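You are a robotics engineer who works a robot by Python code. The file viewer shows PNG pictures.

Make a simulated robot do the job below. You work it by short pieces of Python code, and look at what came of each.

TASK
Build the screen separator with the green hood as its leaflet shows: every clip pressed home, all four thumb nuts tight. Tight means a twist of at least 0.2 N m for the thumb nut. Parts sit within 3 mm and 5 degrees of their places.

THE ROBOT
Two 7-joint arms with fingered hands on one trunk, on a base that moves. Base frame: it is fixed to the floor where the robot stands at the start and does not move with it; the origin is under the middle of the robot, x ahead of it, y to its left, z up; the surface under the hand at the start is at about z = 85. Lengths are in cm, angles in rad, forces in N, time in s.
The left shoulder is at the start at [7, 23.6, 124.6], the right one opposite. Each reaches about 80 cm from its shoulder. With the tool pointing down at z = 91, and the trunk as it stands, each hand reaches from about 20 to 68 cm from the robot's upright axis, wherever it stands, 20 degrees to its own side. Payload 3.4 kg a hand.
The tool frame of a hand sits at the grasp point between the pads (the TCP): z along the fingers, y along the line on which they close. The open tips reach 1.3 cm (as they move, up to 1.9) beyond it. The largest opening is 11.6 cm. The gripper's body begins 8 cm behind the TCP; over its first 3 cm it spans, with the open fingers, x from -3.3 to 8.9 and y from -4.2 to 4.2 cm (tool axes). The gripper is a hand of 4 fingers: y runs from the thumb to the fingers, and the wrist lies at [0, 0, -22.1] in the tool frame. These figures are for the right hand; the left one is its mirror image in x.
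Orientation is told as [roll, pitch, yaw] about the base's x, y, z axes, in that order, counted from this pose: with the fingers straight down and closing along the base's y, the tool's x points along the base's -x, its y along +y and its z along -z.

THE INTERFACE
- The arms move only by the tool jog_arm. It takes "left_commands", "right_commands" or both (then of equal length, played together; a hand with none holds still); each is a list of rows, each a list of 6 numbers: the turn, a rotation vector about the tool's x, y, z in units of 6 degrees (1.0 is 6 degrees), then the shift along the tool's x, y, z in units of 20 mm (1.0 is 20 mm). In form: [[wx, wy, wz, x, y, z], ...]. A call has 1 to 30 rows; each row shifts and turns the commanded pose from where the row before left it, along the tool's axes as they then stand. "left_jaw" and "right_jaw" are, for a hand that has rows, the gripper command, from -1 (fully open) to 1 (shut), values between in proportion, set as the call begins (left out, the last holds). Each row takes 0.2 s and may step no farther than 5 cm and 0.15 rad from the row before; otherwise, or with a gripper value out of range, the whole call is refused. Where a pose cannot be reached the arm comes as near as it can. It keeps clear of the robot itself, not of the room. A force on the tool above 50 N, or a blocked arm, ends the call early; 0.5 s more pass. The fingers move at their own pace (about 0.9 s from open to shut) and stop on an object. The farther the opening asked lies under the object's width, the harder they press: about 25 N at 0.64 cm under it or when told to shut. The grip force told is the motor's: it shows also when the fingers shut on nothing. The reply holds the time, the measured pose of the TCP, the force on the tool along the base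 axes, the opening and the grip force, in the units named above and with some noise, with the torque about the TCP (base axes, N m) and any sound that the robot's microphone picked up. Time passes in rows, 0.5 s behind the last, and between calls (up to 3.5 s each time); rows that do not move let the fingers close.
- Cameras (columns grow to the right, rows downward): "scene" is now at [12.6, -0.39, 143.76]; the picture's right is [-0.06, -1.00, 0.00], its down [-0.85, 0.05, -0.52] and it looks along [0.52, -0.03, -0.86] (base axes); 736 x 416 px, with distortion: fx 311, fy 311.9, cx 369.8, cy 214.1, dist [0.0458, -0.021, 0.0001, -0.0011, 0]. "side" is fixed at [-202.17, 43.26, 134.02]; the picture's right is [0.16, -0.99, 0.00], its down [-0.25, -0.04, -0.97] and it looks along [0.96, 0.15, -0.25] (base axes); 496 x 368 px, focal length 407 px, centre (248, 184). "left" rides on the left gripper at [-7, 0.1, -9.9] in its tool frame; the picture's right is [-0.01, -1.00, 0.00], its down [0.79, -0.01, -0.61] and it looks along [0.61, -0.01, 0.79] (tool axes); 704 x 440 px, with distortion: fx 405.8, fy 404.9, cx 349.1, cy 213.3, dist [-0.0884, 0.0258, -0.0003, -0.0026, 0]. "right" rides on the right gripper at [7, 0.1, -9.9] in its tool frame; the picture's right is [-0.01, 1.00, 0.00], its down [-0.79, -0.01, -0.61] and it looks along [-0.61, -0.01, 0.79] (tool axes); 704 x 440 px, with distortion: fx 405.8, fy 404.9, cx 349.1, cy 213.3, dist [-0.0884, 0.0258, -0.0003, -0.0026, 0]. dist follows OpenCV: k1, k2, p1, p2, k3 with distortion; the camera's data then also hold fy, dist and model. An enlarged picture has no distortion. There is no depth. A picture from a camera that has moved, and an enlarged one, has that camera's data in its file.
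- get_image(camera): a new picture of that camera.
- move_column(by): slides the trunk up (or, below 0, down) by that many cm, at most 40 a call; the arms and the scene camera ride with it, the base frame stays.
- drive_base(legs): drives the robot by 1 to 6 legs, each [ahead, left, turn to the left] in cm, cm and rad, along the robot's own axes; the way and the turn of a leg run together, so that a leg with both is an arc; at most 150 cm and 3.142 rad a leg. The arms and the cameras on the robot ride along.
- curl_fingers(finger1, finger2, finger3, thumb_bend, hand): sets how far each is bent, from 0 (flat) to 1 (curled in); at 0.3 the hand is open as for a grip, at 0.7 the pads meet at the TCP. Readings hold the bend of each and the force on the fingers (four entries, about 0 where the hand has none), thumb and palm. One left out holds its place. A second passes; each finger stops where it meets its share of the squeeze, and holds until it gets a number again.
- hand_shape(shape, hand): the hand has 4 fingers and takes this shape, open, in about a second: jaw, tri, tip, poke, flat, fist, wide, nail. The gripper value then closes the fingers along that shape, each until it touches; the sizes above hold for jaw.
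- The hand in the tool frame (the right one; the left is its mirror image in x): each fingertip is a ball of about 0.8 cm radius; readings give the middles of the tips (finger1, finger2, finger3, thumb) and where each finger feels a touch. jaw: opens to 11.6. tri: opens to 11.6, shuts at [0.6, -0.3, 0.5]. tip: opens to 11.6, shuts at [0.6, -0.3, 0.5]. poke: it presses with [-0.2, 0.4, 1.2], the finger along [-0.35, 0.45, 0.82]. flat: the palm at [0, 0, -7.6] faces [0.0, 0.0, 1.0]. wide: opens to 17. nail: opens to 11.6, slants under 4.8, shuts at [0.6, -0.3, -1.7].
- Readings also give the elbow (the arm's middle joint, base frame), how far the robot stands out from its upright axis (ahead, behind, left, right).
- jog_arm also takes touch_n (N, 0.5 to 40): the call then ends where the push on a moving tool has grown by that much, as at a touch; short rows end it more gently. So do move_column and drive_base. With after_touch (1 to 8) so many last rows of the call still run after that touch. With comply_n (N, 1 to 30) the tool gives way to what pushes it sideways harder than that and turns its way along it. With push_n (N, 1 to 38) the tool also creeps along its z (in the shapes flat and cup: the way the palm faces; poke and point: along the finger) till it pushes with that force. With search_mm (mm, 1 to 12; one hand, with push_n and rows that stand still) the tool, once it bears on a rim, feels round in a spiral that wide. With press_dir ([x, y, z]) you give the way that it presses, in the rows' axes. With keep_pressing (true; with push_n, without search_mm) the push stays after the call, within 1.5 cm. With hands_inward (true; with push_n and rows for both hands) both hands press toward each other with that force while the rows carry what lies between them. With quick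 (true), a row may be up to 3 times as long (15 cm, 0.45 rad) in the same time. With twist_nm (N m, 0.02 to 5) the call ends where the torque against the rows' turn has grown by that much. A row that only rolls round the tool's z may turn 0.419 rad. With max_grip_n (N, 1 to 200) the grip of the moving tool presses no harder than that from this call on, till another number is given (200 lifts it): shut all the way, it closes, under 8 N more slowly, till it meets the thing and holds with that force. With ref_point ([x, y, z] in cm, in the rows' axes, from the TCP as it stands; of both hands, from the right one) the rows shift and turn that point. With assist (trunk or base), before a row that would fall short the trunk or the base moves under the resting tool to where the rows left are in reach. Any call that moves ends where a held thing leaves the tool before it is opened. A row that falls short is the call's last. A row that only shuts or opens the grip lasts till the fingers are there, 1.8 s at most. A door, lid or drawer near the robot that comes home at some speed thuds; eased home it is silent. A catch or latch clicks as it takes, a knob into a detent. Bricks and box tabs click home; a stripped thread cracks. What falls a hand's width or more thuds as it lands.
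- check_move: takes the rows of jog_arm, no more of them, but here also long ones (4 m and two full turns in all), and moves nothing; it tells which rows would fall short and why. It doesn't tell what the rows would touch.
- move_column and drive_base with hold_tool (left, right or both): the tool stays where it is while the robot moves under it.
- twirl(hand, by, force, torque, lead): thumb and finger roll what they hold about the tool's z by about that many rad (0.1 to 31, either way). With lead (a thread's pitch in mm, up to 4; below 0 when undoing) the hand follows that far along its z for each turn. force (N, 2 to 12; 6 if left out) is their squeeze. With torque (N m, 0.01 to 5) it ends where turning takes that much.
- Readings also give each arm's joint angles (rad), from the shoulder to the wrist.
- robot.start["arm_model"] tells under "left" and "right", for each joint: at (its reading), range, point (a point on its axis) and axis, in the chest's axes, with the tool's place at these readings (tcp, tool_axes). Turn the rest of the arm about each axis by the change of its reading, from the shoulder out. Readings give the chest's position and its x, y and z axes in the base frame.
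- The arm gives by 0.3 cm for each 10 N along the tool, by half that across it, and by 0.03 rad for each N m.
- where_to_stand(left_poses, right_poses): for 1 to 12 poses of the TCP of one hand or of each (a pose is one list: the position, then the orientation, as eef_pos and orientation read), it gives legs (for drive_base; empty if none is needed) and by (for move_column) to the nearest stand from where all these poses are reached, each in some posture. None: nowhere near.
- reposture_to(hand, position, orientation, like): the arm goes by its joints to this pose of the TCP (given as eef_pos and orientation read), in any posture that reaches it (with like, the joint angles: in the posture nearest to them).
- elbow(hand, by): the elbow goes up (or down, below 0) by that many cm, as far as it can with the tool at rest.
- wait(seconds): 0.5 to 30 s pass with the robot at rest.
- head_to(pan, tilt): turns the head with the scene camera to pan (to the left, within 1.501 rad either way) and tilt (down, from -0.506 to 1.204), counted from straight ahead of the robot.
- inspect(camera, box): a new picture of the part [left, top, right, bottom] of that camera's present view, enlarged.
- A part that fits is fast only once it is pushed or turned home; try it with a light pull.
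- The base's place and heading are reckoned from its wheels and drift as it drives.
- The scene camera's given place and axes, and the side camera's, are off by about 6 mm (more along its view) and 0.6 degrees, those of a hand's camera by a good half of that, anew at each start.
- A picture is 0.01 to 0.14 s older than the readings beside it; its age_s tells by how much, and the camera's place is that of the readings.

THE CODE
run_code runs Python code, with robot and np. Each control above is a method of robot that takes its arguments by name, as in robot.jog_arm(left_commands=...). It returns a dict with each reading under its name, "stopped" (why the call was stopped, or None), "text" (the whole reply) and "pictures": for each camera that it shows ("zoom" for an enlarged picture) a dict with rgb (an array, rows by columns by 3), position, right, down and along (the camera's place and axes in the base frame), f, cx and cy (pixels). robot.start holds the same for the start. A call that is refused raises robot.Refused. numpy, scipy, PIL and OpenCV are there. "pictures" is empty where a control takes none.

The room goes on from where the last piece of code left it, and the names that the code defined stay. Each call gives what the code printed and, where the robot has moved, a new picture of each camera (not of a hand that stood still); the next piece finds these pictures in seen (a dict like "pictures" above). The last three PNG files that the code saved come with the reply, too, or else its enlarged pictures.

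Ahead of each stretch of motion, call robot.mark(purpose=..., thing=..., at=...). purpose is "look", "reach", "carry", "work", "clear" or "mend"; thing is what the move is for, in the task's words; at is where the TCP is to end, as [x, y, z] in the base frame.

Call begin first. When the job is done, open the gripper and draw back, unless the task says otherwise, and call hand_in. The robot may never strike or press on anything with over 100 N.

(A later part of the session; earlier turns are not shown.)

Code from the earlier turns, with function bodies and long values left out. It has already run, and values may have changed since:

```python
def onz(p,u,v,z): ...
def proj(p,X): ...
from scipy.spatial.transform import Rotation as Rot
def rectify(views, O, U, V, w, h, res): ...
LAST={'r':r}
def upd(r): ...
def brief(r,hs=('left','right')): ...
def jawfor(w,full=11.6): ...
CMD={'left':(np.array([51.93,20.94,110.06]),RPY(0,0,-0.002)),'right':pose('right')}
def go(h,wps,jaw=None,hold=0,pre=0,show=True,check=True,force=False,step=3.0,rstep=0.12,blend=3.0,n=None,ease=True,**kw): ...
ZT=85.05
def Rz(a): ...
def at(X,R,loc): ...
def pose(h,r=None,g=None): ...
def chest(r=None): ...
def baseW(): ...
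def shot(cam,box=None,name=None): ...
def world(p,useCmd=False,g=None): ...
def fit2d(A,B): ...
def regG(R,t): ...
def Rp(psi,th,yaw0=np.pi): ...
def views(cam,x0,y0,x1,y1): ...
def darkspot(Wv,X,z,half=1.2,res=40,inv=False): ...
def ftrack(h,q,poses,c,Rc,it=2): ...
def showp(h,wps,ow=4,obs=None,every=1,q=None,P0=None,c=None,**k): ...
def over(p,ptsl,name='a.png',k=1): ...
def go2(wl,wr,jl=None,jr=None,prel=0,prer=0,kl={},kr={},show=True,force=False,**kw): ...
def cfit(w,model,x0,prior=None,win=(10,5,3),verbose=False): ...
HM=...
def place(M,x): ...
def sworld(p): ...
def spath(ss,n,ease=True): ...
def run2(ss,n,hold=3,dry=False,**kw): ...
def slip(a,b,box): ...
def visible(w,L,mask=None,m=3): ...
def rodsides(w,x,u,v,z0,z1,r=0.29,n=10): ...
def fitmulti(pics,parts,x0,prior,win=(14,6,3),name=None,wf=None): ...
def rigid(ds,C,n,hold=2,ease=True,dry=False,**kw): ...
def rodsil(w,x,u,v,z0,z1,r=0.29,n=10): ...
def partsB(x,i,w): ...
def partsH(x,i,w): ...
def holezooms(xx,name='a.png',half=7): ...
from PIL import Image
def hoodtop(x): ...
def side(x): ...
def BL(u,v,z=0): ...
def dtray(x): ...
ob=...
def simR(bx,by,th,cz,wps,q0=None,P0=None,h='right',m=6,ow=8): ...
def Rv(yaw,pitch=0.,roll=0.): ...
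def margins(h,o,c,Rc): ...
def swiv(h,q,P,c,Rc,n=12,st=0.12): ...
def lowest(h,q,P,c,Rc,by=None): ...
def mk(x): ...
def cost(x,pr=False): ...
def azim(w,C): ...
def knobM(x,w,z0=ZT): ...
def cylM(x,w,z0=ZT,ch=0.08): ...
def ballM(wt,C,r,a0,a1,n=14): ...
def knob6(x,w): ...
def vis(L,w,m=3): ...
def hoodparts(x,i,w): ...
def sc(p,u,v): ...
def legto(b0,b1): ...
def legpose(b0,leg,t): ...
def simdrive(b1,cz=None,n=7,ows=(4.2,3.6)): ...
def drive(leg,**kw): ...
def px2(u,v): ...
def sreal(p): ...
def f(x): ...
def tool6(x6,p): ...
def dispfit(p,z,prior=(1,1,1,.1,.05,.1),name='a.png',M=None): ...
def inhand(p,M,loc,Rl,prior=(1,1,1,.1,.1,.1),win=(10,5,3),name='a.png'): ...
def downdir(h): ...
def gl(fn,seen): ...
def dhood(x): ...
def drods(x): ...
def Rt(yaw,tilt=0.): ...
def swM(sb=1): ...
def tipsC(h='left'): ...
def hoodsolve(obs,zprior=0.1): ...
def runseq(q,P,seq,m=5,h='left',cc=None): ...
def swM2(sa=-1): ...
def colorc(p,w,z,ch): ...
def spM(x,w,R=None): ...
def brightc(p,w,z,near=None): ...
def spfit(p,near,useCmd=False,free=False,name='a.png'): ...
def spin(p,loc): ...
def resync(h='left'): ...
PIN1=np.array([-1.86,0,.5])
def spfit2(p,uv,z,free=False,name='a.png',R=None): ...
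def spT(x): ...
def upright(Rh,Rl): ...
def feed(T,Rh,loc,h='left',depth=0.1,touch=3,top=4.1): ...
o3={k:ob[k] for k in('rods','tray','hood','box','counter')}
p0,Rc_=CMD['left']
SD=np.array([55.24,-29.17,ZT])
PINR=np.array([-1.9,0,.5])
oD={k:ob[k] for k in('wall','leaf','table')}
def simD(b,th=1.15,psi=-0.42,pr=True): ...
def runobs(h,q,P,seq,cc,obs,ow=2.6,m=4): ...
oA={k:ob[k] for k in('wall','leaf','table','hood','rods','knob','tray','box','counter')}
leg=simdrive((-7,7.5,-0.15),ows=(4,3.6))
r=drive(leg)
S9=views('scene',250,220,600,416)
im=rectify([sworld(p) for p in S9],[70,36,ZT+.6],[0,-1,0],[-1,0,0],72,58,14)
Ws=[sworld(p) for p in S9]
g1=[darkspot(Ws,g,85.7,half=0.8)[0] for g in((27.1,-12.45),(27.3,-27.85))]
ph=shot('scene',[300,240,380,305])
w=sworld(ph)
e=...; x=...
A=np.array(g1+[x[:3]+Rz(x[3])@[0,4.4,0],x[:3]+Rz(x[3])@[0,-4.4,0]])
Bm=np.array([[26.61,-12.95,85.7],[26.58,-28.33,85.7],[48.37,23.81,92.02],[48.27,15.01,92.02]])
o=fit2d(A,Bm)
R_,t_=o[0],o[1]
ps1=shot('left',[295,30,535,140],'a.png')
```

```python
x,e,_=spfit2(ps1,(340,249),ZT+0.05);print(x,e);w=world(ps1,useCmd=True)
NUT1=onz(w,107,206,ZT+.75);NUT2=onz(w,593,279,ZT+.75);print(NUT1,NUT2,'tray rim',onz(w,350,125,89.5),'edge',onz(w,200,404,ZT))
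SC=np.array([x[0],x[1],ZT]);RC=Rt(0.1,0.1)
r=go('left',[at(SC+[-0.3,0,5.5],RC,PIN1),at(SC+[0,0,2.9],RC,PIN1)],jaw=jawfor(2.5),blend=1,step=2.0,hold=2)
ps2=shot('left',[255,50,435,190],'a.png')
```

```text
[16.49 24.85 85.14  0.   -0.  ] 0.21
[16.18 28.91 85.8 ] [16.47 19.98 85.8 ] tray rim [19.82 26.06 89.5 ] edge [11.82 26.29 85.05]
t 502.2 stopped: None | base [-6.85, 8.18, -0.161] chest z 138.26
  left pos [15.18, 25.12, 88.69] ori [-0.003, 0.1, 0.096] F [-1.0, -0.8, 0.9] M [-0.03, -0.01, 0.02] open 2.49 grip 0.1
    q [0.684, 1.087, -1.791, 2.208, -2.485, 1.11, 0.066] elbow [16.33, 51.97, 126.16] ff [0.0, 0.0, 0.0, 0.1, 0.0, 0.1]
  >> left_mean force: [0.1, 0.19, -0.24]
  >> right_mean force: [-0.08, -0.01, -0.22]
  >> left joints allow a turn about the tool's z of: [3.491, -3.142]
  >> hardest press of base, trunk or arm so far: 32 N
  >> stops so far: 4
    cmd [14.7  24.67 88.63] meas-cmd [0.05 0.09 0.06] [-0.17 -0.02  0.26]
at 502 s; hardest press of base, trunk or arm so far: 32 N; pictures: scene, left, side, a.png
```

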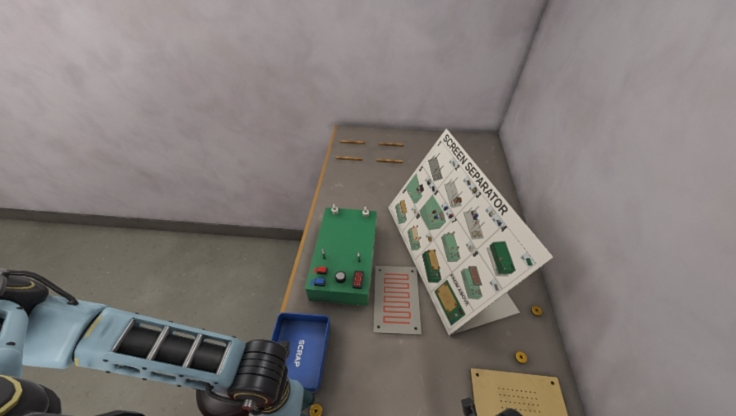

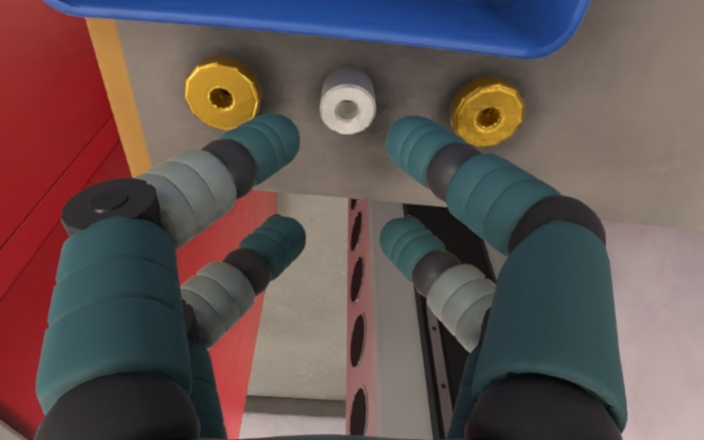

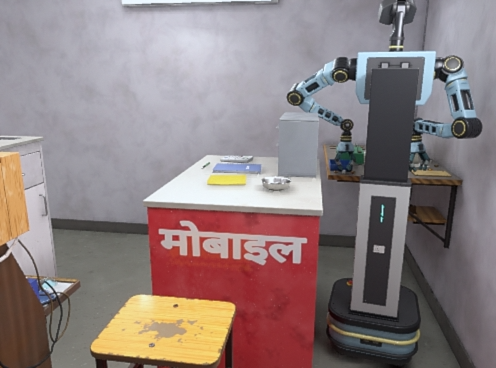

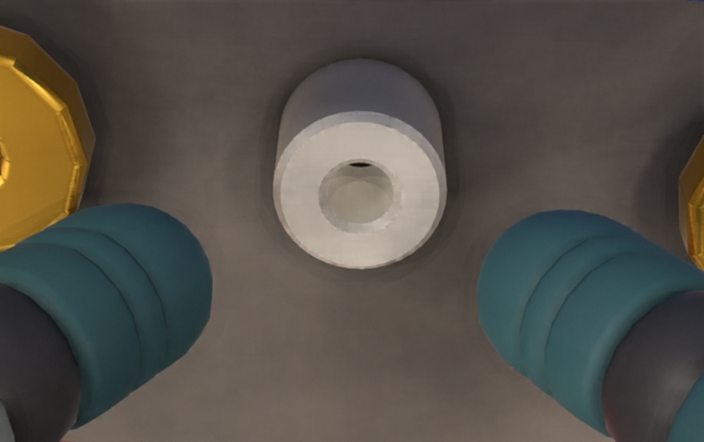

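```python
x,e,_=spfit2(ps2,(360,196),ZT+0.05);print(x,e)
SC=np.array([x[0],x[1],x[2]-0.05]);PIN1=np.array([-1.83,0,.5])
r=go('left',[at(SC+[0,0,1.03],RC,PIN1)],n=4,show=False)
r=go('left',[],jaw=1,hold=3,max_grip_n=10);print(r['left_fingertips'])
ps2=shot('left',[255,70,435,210],'a.png')
```

```text
[16.54 24.73 85.08 -0.    0.  ] 0.28
t 505.1 stopped: None | base [-6.85, 8.18, -0.161] chest z 138.26
  left pos [15.26, 24.93, 86.75] ori [-0.003, 0.1, 0.096] F [-0.9, 0.7, -0.7] M [0.01, -0.02, -0.01] open 0.83 grip 10.8
    q [0.66, 1.044, -1.794, 2.131, -2.499, 1.073, 0.061] elbow [16.44, 50.85, 125.31] ff [9.6, 0.0, 0.0, 0.0, 9.7, 0.0]
  >> left_mean force: [0.23, -0.1, 0.37]
  >> left_touch: [[-1.9, 0.91, 0.4], -, -, [-1.91, -0.72, 0.34]]
  >> right_mean force: [-0.1, -0.02, -0.01]
  >> left joints allow a turn about the tool's z of: [3.491, -3.665]
  >> hardest press of base, trunk or arm so far: 32 N
  >> stops so far: 4
    cmd [14.78 24.55 86.74] meas-cmd [0.05 0.02 0.01] [-0.17 -0.02  0.26]
[[-1.81, 1.38, 0.44], [1.88, 0.64, 0.42], [1.9, -0.36, 0.38], [-1.91, -1.32, 0.39]]
at 505 s; hardest press of base, trunk or arm so far: 32 N; pictures: scene, left, side, a.png
```

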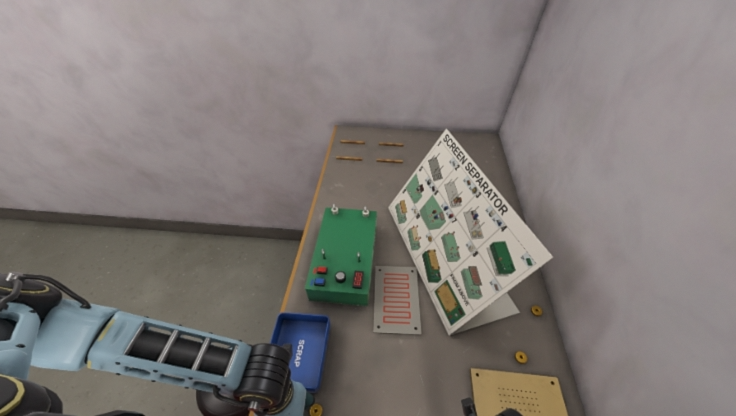

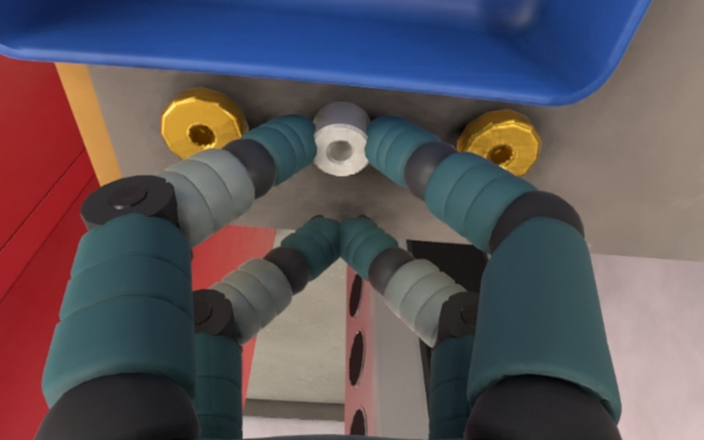

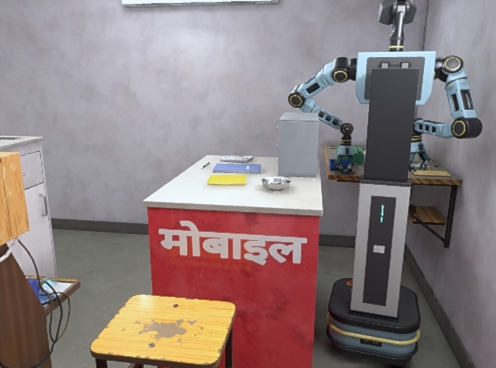

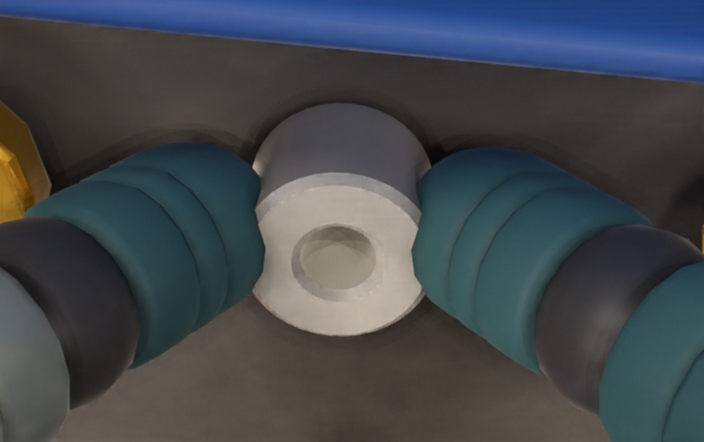

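```python
x,e,SPc=spfit2(ps2,(338,263),ZT+0.1,free=True);print(x,e,SPc)
SRc=CMD['left'][1].T@Rot.from_rotvec([x[3],x[4],0]).as_matrix()
NL=np.array([48.45,23.7,92.2]);RN_=upright(Rt(-1.0,0.1),SRc);p0,Rc_=CMD['left']
Wc=[(p0+[-0.3,0,6.8],Rc_),(np.array([33,24,98.5]),Rt(-0.5,0.1)),at(NL+[-3,0,6.6],RN_,SPc),at(NL+[0,0,3.72+1.9],RN_,SPc)]
q=showp('left',Wc,ow=2.0,every=3,obs=o3,blend=1.6,step=3.6)
robot.mark(purpose='carry',thing='white spacer',at=[float(v) for v in at(NL,RN_,SPc)[0]])
r=go('left',Wc,blend=1.6,step=3.6,hold=3)
ps3=shot('left',[270,25,415,190],'a.png')
```

```text
[16.45 24.75 85.21 -0.01 -0.01] 0.24 [-1.83  0.03  1.35]
0 [14.7 24.6 88.7] [ 0.69  1.07 -1.78  2.2  -2.47  1.12  0.06] el [ 16.  51. 126.] self 8.8 rods:23.4cam tray:2.2j2 hood:15.9cam box:9.4elb counter:9.0knu
3 [19.9 24.4 95. ] [ 0.87  1.13 -1.7   2.28 -2.22  1.25 -0.22] el [ 17.  52. 129.] self 9.8 rods:19.8cam tray:4.0tip hood:14.9cam box:12.3elb counter:13.1knu
6 [30.  24.1 97.7] [ 1.06  1.02 -1.62  2.03 -1.97  1.34 -0.75] el [ 20.  50. 130.] self 18.1 rods:13.5cam tray:6.8tip hood:8.1tip box:14.3upp counter:21.9tip
9 [38.6 24.5 99.4] [ 1.17  0.89 -1.59  1.74 -1.86  1.39 -1.27] el [ 23.  47. 131.] self 22.2 rods:6.8tip tray:8.9tip hood:6.0tip box:15.3upp counter:29.2tip
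12 [46.3 25.1 99.7] [ 1.23  0.72 -1.58  1.38 -1.82  1.4  -1.72] el [ 26.  43. 131.] self 20.8 rods:2.3tip tray:12.2tip hood:6.2tip box:16.3upp counter:34.0elb
13 [47.5 25.1 99.4] [ 1.23  0.68 -1.58  1.31 -1.81  1.39 -1.76] el [ 26.  42. 131.] self 20.4 rods:2.3tip tray:12.7tip hood:5.9tip box:16.4upp counter:34.0elb
t 508.6 stopped: None | base [-6.85, 8.18, -0.161] chest z 138.36
  left pos [47.92, 25.03, 99.4] ori [0.015, 0.11, -1.002] F [0.3, 0.2, 0.4] M [0.0, -0.02, 0.0] open 0.79 grip 10.4
    q [1.213, 0.707, -1.562, 1.346, -1.827, 1.398, -1.737] elbow [26.84, 42.41, 130.18] ff [9.1, 0.1, 0.1, 0.0, 9.1, 0.1]
  >> left_mean force: [0.67, -0.01, -0.42]
  >> left_touch: [[-1.92, 0.76, 0.44], -, -, [-1.99, -0.83, 0.41]]
  >> right_mean force: [0.13, 0.21, 0.16]
  >> left joints allow a turn about the tool's z of: [1.222, -4.887]
  >> hardest press of base, trunk or arm so far: 32 N
  >> stops so far: 4
    cmd [47.51 25.07 99.36] meas-cmd [-0.02 -0.13  0.04] [-0.01 -0.07  0.27]
at 509 s; hardest press of base, trunk or arm so far: 32 N; pictures: scene, left, side, a.png
```

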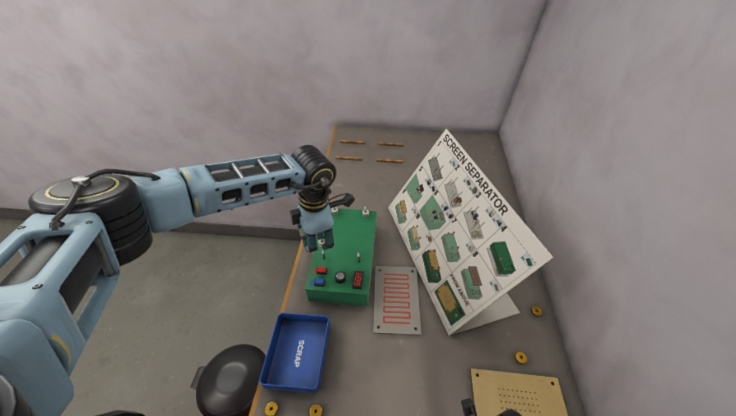

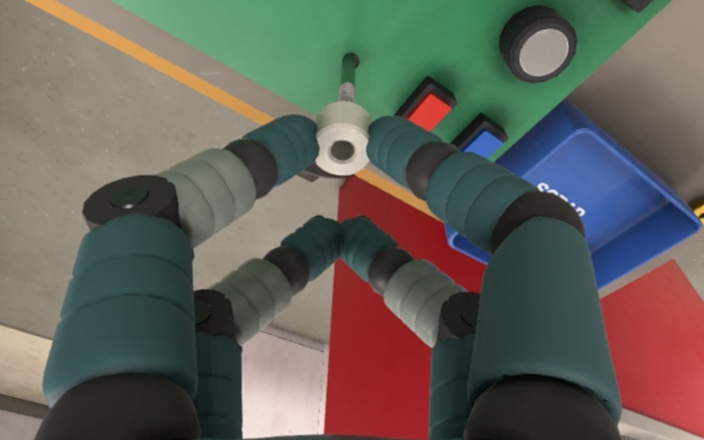

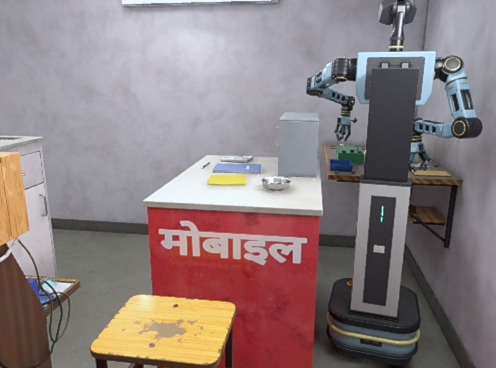

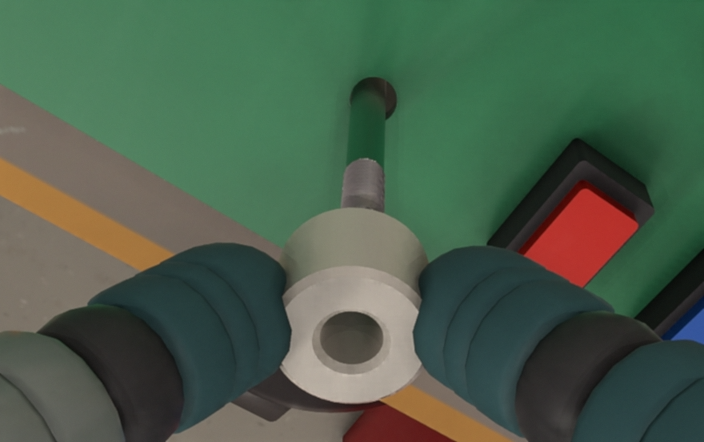

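```python
w=world(ps3,useCmd=True);x,e,SPc=spfit2(ps3,(351,342),(CMD['left'][0]+CMD['left'][1]@SPc)[2],free=True);print(x,e,SPc)
for z in(92.0,92.1,92.2): print(z,onz(w,369,96,z),onz(w,364,176,z+2.5))
T=onz(w,364,176,92.15+2.5);T[2]=92.15
zb=feed(T,RN_,SPc,top=4.15)
ps4=shot('left',[270,25,415,190],'b.png')
```

```text
[48.43 23.67 97.81  0.   -0.01] 0.24 [-1.84 -0.    1.36]
92.0 [48.21 23.89 92.  ] [48.17 23.99 94.5 ]
92.1 [48.24 23.85 92.1 ] [48.2  23.94 94.6 ]
92.2 [48.26 23.82 92.2 ] [48.22 23.9  94.7 ]
t 512.6 stopped: None | base [-6.85, 8.18, -0.161] chest z 138.36
  left pos [47.85, 25.38, 93.86] ori [0.011, 0.11, -1.003] F [-1.1, -0.9, 0.1] M [0.0, -0.01, -0.03] open 0.79 grip 10.0
    q [1.126, 0.634, -1.588, 1.197, -1.855, 1.286, -1.785] elbow [27.01, 40.6, 128.14] ff [9.1, 0.0, 0.0, 0.0, 10.6, 0.0]
  >> left_touch: [[-1.84, 0.76, 0.37], -, -, [-1.91, -0.9, 0.55]]
  >> left joints allow a turn about the tool's z of: [1.222, -4.887]
  >> hardest press of base, trunk or arm so far: 32 N
  >> stops so far: 4
    cmd [47.29 25.33 93.81] meas-cmd [ 0.13 -0.03  0.05] [-0.14  0.12  0.24]
bottom [48.34 23.89 92.31]
at 513 s; hardest press of base, trunk or arm so far: 32 N; pictures: scene, left, side, a.png, b.png
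```

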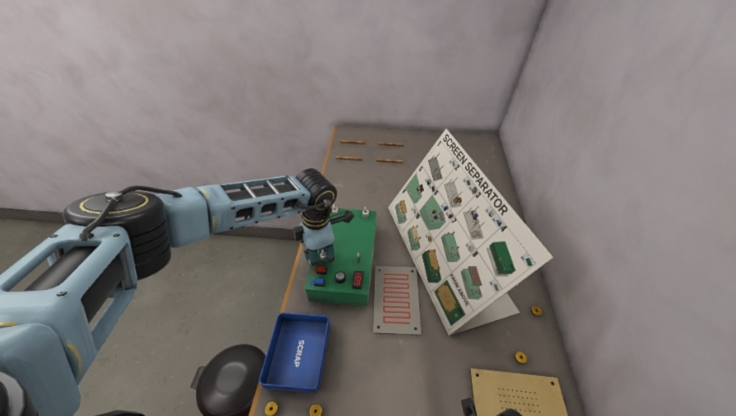

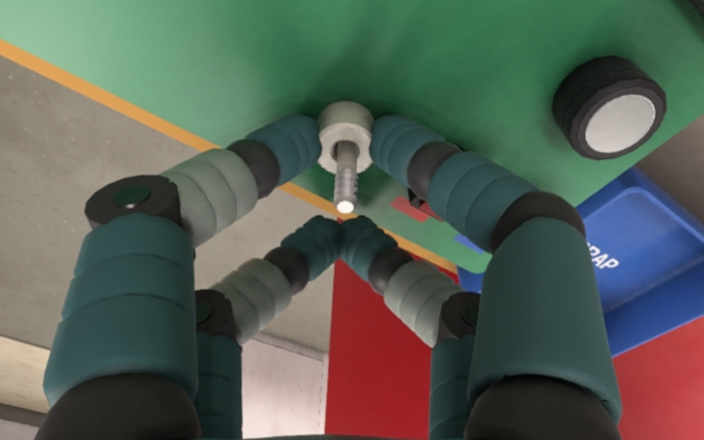

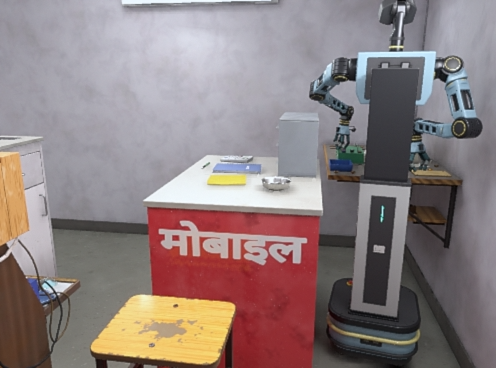

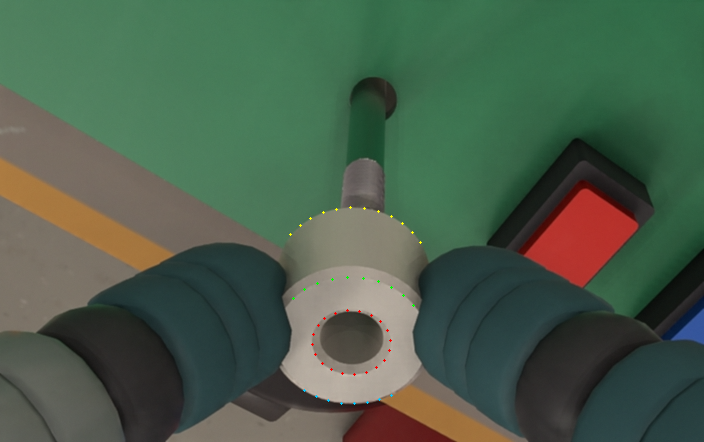

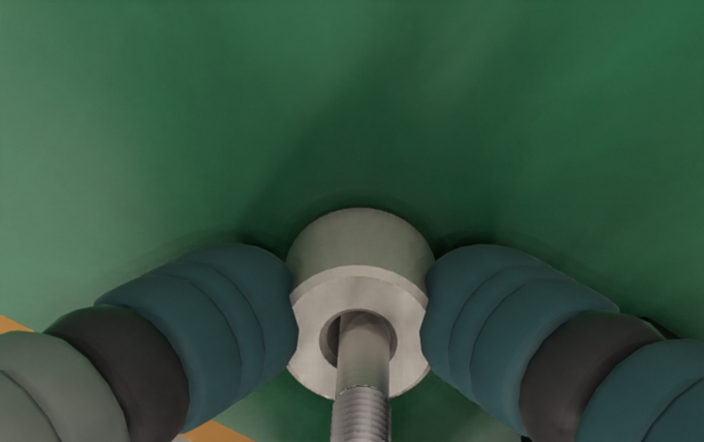

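```python
import inspect as _i
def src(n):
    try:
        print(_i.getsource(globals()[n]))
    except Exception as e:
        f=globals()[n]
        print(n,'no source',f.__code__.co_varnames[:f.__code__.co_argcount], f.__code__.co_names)
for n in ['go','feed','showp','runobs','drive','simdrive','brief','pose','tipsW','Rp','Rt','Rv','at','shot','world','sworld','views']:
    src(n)
print(LAST['r']['text'][:2500])
```

```text
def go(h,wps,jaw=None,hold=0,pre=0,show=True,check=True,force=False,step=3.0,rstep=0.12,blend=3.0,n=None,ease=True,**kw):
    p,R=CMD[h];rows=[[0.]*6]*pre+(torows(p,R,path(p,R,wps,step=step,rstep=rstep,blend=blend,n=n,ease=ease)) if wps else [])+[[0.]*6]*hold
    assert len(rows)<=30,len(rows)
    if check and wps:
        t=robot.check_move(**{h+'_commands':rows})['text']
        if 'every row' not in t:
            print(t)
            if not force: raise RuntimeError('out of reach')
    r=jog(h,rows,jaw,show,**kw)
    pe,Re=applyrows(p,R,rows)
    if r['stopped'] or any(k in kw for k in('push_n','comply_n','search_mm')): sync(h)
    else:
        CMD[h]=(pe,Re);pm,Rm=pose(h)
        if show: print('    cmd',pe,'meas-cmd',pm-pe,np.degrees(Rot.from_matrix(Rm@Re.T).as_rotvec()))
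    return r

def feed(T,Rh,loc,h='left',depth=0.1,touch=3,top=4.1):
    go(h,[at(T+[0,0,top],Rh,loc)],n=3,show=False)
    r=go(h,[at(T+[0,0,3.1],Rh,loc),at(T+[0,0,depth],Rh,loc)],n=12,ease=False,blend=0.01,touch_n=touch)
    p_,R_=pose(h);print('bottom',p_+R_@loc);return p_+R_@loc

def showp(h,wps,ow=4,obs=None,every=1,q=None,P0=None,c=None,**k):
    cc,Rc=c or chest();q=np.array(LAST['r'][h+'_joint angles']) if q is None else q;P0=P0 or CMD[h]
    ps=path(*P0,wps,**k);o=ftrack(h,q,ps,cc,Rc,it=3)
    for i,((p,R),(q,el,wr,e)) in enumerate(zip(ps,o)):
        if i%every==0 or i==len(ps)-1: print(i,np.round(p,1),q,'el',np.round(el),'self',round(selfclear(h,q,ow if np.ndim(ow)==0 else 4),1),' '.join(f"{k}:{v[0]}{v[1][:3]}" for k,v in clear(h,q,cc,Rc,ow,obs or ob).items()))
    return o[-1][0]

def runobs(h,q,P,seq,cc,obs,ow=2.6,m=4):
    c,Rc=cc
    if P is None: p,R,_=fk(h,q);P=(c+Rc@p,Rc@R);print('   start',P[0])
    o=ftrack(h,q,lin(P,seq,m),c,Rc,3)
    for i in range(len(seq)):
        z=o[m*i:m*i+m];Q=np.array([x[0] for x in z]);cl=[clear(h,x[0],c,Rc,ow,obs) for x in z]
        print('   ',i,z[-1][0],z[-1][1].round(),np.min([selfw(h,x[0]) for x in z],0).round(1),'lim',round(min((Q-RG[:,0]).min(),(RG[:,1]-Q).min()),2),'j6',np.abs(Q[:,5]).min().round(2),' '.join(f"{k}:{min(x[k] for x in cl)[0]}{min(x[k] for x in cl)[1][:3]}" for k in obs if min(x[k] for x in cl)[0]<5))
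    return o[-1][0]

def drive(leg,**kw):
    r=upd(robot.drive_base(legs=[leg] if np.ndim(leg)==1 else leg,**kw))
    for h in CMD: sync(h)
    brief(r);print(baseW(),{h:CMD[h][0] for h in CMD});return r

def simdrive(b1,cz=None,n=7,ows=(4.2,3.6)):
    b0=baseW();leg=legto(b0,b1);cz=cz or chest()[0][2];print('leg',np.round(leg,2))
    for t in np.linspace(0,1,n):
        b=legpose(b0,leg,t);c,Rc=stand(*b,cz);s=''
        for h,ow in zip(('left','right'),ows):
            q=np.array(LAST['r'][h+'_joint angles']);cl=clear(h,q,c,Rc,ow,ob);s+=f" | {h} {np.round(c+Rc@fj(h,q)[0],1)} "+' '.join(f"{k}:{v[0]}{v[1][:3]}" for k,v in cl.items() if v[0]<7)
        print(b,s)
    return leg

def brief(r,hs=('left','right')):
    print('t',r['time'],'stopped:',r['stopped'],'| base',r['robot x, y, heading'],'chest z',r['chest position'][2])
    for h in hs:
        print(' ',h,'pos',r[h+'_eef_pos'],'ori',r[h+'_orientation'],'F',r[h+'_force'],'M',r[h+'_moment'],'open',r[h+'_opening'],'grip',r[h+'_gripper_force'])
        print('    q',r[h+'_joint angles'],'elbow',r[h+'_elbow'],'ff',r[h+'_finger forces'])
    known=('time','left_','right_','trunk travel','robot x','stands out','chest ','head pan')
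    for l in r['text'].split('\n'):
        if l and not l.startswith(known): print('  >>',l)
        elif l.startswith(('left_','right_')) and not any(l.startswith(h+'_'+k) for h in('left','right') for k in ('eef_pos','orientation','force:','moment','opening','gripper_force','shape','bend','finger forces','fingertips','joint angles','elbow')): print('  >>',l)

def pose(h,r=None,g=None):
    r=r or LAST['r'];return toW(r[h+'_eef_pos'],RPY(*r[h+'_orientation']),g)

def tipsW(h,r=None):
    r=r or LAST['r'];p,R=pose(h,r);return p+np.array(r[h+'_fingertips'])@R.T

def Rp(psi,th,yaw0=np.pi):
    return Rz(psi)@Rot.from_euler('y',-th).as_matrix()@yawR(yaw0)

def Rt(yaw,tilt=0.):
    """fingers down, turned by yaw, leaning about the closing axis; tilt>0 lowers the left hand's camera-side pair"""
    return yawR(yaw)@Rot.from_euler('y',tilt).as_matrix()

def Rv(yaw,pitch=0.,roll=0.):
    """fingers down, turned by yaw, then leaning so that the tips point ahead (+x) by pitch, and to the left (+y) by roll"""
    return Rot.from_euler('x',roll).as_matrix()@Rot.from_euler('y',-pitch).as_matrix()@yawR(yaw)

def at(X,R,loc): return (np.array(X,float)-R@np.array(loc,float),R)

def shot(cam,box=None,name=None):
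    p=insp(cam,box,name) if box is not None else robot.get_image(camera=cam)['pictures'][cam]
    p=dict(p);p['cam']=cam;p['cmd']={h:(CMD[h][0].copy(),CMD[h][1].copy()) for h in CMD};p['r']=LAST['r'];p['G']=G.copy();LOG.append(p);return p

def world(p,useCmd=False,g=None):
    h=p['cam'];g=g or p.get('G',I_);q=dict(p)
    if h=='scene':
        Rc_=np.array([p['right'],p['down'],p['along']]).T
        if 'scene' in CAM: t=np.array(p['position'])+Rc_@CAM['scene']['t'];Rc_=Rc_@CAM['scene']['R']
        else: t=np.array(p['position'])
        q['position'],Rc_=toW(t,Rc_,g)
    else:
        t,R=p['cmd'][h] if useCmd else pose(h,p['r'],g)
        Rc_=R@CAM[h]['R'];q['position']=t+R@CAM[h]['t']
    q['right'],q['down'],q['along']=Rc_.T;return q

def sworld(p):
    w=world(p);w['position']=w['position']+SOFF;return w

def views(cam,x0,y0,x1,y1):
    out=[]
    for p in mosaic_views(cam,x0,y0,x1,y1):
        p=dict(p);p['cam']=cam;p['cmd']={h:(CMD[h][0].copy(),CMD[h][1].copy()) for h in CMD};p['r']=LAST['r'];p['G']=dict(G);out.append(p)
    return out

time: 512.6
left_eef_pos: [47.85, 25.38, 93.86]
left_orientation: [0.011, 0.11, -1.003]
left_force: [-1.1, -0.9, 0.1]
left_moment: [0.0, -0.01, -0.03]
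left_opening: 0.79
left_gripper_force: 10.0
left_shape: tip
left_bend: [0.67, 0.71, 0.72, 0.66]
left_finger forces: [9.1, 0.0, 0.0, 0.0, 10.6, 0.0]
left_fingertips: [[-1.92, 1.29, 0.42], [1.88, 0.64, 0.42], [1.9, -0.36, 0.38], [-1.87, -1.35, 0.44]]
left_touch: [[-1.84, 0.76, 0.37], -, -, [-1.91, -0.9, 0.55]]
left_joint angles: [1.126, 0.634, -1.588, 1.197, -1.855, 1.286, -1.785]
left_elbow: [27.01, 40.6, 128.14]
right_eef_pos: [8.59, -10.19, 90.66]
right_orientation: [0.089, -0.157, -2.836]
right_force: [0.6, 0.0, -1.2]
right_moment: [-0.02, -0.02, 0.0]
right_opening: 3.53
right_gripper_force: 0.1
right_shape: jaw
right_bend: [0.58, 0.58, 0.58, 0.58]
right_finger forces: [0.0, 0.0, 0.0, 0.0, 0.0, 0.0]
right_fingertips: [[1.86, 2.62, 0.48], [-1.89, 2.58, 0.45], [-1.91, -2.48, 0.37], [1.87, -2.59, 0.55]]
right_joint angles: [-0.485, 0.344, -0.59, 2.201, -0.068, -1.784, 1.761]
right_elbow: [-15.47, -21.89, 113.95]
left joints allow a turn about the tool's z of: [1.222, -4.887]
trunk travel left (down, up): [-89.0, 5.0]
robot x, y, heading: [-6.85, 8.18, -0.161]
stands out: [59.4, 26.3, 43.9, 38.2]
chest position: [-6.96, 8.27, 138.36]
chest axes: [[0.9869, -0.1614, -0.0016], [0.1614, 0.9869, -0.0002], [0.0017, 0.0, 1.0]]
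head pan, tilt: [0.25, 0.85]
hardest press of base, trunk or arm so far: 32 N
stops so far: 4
at 513 s; hardest press of base, trunk or arm so far: 32 N; pictures: none, as the robot has not moved
```

```python
robot.mark(purpose='clear',thing='third white spacer',at=[47.85,25.38,100.5])
r=upd(robot.curl_fingers(finger1=0.6,thumb_bend=0.6,hand='left'))
brief(r,('left',));print(r['left_fingertips'],r['left_touch'],r['left_bend'])
```

```text
t 513.5 stopped: None | base [-6.85, 8.19, -0.161] chest z 138.36
  left pos [47.86, 25.45, 93.84] ori [0.015, 0.111, -1.003] F [0.3, 0.0, 0.8] M [-0.01, 0.0, -0.03] open 2.96 grip 0.1
    q [1.126, 0.635, -1.588, 1.197, -1.857, 1.285, -1.784] elbow [27.01, 40.6, 128.14] ff [0.0, 0.0, 0.1, 0.0, 0.1, 0.0]
  >> left_mean force: [-0.19, -0.45, 0.23]
  >> right_mean force: [-0.07, -0.01, -0.09]
  >> hardest press of base, trunk or arm so far: 32 N
  >> stops so far: 4
Traceback (most recent call last):
  File "code324", line 3, in <module>
    brief(r,('left',));print(r['left_fingertips'],r['left_touch'],r['left_bend'])
                                                  ~^^^^^^^^^^^^^^
KeyError: 'left_touch'
at 513 s; hardest press of base, trunk or arm so far: 32 N; pictures: scene, left, side
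```

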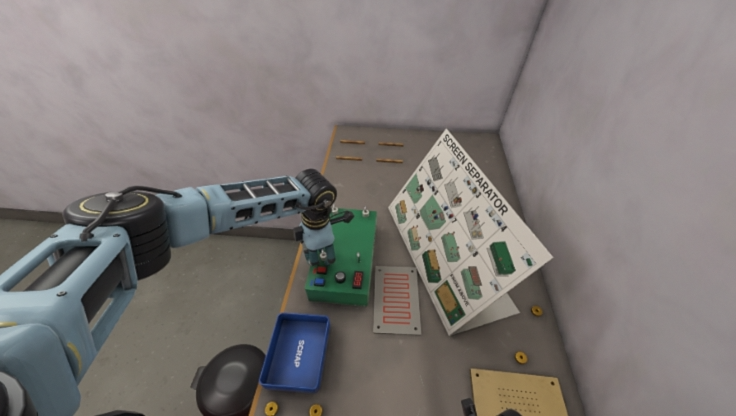

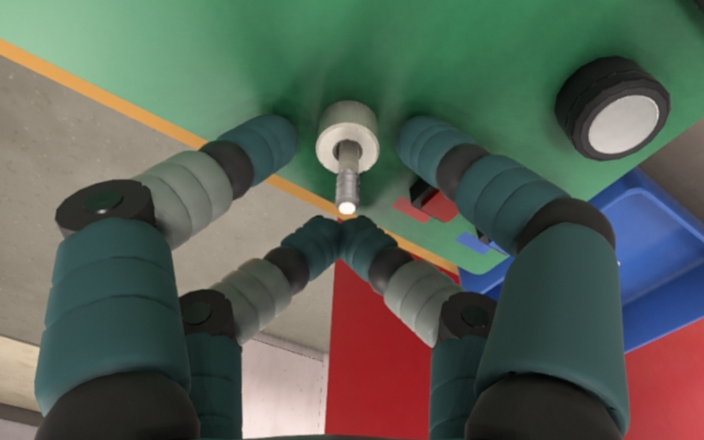

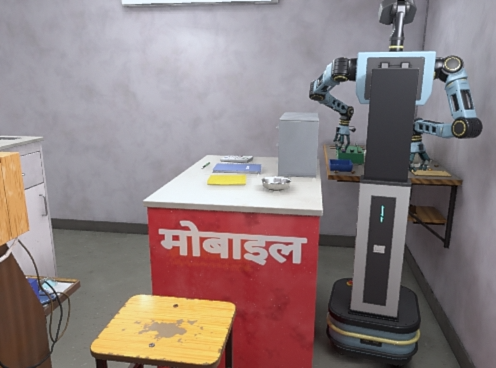

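```python
print(CMD['left'][0],pose('left')[0])
p,R=CMD['left']
wl=[(p+[0,0,5.8],R),(np.array([37,27,104.]),Rv(-0.3))]
showp('left',wl,ow=3,every=2)
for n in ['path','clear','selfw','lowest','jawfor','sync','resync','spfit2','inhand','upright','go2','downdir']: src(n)
print(oD.keys(),oA.keys(),ob.keys())
for k in oD: print(k,oD[k])
print(SD if 'SD' in globals() else None)
```

```text
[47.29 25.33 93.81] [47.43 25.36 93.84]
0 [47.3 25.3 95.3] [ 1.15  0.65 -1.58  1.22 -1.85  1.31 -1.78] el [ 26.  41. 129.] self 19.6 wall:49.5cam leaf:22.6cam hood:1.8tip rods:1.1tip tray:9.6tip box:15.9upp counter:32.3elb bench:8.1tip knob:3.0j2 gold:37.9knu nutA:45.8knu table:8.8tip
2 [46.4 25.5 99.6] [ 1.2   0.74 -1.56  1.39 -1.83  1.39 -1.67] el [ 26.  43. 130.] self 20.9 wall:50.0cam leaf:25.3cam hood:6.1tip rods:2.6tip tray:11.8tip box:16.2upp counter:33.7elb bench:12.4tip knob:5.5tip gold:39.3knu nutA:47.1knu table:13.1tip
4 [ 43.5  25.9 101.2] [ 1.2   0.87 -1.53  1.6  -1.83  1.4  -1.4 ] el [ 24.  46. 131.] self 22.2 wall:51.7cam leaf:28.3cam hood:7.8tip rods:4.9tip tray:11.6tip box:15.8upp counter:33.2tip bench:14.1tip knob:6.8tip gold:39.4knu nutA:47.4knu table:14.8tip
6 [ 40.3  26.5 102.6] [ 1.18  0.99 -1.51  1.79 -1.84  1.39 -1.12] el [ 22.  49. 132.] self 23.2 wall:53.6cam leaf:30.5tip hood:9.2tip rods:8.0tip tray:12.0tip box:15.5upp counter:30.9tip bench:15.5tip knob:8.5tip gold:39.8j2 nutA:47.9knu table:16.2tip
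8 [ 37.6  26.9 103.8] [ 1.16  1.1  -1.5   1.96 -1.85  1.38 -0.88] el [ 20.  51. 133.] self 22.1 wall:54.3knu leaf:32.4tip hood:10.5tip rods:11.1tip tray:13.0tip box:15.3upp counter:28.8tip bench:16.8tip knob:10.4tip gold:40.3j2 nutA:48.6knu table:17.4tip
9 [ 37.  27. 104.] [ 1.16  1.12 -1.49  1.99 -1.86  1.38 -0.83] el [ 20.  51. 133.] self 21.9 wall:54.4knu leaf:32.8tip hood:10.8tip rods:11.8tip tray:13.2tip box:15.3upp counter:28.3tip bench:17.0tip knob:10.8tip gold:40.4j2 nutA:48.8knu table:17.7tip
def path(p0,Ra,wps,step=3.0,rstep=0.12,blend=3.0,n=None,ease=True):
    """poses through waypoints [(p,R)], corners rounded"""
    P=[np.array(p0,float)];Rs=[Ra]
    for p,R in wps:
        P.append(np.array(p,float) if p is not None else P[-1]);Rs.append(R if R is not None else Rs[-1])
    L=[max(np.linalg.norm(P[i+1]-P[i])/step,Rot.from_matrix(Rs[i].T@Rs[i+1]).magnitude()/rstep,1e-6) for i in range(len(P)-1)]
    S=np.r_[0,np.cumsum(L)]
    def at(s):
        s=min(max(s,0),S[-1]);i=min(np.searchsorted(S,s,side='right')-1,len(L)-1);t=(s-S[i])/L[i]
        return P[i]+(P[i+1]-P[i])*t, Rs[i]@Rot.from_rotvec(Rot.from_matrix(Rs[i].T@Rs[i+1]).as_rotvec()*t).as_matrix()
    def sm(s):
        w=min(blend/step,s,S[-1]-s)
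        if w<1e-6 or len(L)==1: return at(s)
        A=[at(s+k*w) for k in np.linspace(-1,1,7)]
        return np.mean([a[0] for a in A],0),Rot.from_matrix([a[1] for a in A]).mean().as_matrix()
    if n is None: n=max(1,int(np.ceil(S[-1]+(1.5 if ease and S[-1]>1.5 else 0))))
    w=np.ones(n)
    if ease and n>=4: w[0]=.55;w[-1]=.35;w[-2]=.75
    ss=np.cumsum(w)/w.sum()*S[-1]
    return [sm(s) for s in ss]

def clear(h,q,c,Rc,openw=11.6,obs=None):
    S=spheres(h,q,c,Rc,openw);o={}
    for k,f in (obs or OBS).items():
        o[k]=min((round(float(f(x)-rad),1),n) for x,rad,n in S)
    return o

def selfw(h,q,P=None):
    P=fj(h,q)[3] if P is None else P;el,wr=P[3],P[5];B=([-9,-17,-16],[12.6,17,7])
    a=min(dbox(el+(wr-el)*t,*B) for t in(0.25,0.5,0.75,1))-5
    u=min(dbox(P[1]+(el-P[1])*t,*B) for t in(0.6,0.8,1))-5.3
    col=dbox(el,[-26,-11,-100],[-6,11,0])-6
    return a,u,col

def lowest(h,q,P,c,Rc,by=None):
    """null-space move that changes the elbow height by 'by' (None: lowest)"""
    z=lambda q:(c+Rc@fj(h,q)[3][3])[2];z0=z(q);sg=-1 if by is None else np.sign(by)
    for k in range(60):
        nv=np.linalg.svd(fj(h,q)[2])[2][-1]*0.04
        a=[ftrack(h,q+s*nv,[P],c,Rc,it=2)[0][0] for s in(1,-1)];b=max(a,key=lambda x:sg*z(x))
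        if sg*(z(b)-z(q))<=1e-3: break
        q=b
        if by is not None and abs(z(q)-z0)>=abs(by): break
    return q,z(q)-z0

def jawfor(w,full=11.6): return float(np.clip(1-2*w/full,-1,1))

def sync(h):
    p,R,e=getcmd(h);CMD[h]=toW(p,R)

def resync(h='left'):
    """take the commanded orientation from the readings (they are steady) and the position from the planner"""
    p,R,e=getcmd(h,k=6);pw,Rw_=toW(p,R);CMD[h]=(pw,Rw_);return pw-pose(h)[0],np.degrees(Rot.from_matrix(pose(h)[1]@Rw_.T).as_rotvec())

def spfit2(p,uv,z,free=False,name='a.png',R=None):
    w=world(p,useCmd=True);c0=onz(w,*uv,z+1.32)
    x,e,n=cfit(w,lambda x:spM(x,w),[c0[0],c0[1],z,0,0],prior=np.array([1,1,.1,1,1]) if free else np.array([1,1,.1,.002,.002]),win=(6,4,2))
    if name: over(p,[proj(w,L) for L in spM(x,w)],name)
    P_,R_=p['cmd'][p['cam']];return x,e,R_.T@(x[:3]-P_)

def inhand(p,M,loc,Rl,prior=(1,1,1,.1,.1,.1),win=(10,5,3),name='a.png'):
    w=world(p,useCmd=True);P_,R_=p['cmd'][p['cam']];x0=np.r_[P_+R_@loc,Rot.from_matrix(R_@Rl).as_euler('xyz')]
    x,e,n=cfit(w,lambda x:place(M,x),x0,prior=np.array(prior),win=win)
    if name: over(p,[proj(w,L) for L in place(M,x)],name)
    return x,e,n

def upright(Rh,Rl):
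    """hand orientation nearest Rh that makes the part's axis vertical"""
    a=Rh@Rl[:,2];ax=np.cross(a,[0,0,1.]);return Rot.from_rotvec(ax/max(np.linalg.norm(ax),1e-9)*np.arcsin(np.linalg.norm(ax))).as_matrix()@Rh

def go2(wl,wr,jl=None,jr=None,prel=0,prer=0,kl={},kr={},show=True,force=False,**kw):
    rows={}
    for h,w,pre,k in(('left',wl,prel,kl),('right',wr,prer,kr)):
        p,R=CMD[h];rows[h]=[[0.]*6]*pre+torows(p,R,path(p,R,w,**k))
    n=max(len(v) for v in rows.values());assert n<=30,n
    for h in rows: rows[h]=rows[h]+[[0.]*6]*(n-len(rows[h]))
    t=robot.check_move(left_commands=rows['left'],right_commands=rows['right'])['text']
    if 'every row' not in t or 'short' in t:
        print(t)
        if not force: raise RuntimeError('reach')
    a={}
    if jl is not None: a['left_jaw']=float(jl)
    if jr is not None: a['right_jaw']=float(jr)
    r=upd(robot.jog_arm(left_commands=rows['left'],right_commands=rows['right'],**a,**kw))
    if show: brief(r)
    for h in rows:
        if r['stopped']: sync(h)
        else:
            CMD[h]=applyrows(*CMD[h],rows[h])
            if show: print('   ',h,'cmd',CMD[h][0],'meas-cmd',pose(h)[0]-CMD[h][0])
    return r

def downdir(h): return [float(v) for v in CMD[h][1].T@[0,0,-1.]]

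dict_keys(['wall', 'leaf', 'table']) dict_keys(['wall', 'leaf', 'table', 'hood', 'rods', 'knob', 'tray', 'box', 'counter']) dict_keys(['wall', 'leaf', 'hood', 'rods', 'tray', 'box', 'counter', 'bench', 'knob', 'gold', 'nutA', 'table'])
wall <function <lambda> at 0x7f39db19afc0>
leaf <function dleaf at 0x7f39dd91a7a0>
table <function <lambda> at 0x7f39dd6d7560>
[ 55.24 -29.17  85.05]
at 513 s; hardest press of base, trunk or arm so far: 32 N; pictures: none, as the robot has not moved
```

```python
cc=chest();print(cc[0])
qR=np.array(LAST['r']['right_joint angles'])
RDs=Rp(-0.38,1.17)
print(PINR,RDs)
seq1=[(np.array([14,-13,92.]),Rp(0.1,0.15)),(np.array([24,-18.5,93.]),Rp(-0.2,0.55)),(np.array([31,-21.3,93.8]),Rp(-0.3,0.85))]
q1=runobs('right',qR,CMD['right'],seq1,cc,ob,ow=2.6)
c2=(cc[0]-[0,0,8.4],cc[1])
o=ftrack('right',q1,[seq1[-1]]*1,cc[0]-[0,0,2],cc[1],3)
q=q1
for dz in np.linspace(1,8.4,8):
    q=ftrack('right',q,[seq1[-1]],cc[0]-[0,0,dz],cc[1],3)[0][0]
q2=q;print(q2)
seq2=[(np.array([40,-24,91.5]),RDs),at(SD+[-2.5,1.1,3],RDs,PINR),at(SD+[0,0,0.95],RDs,PINR)]
q3=runobs('right',q2,seq1[-1],seq2,c2,ob,ow=2.4)
print([s[0] for s in seq2])
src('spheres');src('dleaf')
```

```text
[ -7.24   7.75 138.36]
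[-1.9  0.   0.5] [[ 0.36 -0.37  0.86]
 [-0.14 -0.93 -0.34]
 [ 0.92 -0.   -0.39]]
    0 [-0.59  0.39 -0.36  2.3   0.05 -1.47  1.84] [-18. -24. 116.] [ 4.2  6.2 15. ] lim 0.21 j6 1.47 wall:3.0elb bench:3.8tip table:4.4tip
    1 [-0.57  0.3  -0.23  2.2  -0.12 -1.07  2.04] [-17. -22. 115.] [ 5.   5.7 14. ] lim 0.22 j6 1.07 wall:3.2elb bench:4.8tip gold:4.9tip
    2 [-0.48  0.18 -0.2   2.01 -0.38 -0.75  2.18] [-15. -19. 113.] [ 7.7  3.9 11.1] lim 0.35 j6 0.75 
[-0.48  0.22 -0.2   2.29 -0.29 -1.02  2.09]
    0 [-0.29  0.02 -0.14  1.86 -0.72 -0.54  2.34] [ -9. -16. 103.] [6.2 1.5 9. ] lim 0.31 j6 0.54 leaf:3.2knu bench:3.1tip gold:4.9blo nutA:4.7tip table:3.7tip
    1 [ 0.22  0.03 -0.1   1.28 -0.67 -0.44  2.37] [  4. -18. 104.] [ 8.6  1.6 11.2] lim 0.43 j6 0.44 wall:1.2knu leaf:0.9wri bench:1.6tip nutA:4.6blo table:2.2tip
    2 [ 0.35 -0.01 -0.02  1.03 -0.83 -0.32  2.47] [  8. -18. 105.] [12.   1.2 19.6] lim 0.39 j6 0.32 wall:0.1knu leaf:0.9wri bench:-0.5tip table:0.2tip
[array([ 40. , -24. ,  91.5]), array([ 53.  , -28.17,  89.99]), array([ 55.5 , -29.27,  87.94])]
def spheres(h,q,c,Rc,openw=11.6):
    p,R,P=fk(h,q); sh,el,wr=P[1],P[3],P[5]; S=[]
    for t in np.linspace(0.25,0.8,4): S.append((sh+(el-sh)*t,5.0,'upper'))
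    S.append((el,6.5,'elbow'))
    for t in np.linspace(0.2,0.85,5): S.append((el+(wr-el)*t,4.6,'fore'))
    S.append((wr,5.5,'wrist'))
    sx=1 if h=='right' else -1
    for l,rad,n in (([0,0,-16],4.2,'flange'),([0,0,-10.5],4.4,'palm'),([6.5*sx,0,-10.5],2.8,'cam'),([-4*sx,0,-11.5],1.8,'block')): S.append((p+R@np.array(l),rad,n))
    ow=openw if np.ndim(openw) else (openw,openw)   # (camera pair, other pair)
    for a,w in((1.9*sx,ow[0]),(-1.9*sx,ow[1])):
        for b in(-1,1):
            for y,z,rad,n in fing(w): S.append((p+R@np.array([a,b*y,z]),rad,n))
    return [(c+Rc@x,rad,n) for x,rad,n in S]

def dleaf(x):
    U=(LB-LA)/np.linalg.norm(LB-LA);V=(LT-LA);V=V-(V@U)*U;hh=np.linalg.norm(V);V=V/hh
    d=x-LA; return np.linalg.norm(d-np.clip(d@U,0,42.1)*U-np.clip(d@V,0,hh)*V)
at 513 s; hardest press of base, trunk or arm so far: 32 N; pictures: none, as the robot has not moved
```

```python
robot.mark(purpose='reach',thing='fourth white spacer',at=[55.5,-29.3,88.0])
p,R=CMD['left']
wl=[(p+[0,0,6.2],R),(np.array([37,27,104.]),Rv(-0.3))]
r=go2(wl,seq1,jr=jawfor(2.6),kl=dict(blend=2.0),kr=dict(step=2.5))
```

```text
t 516.7 stopped: None | base [-6.85, 8.18, -0.161] chest z 138.4
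  left pos [37.52, 27.33, 104.01] ori [-0.001, 0.002, -0.309] F [-0.5, -0.2, -0.6] M [0.0, 0.02, 0.01] open 3.02 grip 0.0
    q [1.196, 1.131, -1.532, 1.997, -1.847, 1.363, -0.826] elbow [20.24, 51.68, 133.3] ff [0.0, 0.0, 0.0, 0.0, 0.0, 0.1]
  right pos [31.1, -21.11, 93.96] ori [0.0, 0.848, 2.834] F [0.0, -0.3, 0.3] M [-0.01, 0.07, 0.02] open 2.6 grip 0.1
    q [-0.492, 0.182, -0.201, 2.03, -0.382, -0.752, 2.18] elbow [-14.94, -18.76, 113.34] ff [0.0, 0.1, 0.1, 0.0, 0.0, 0.0]
  >> left joints allow a turn about the tool's z of: [2.094, -3.84]
  >> right joints allow a turn about the tool's z of: [0.873, -6.283]
  >> hardest press of base, trunk or arm so far: 32 N
  >> stops so far: 4
    left cmd [ 37.  27. 104.] meas-cmd [0.07 0.16 0.01]
    right cmd [ 31.  -21.3  93.8] meas-cmd [ 0.05 -0.04  0.16]
at 517 s; hardest press of base, trunk or arm so far: 32 N; pictures: scene, right, left, side
```

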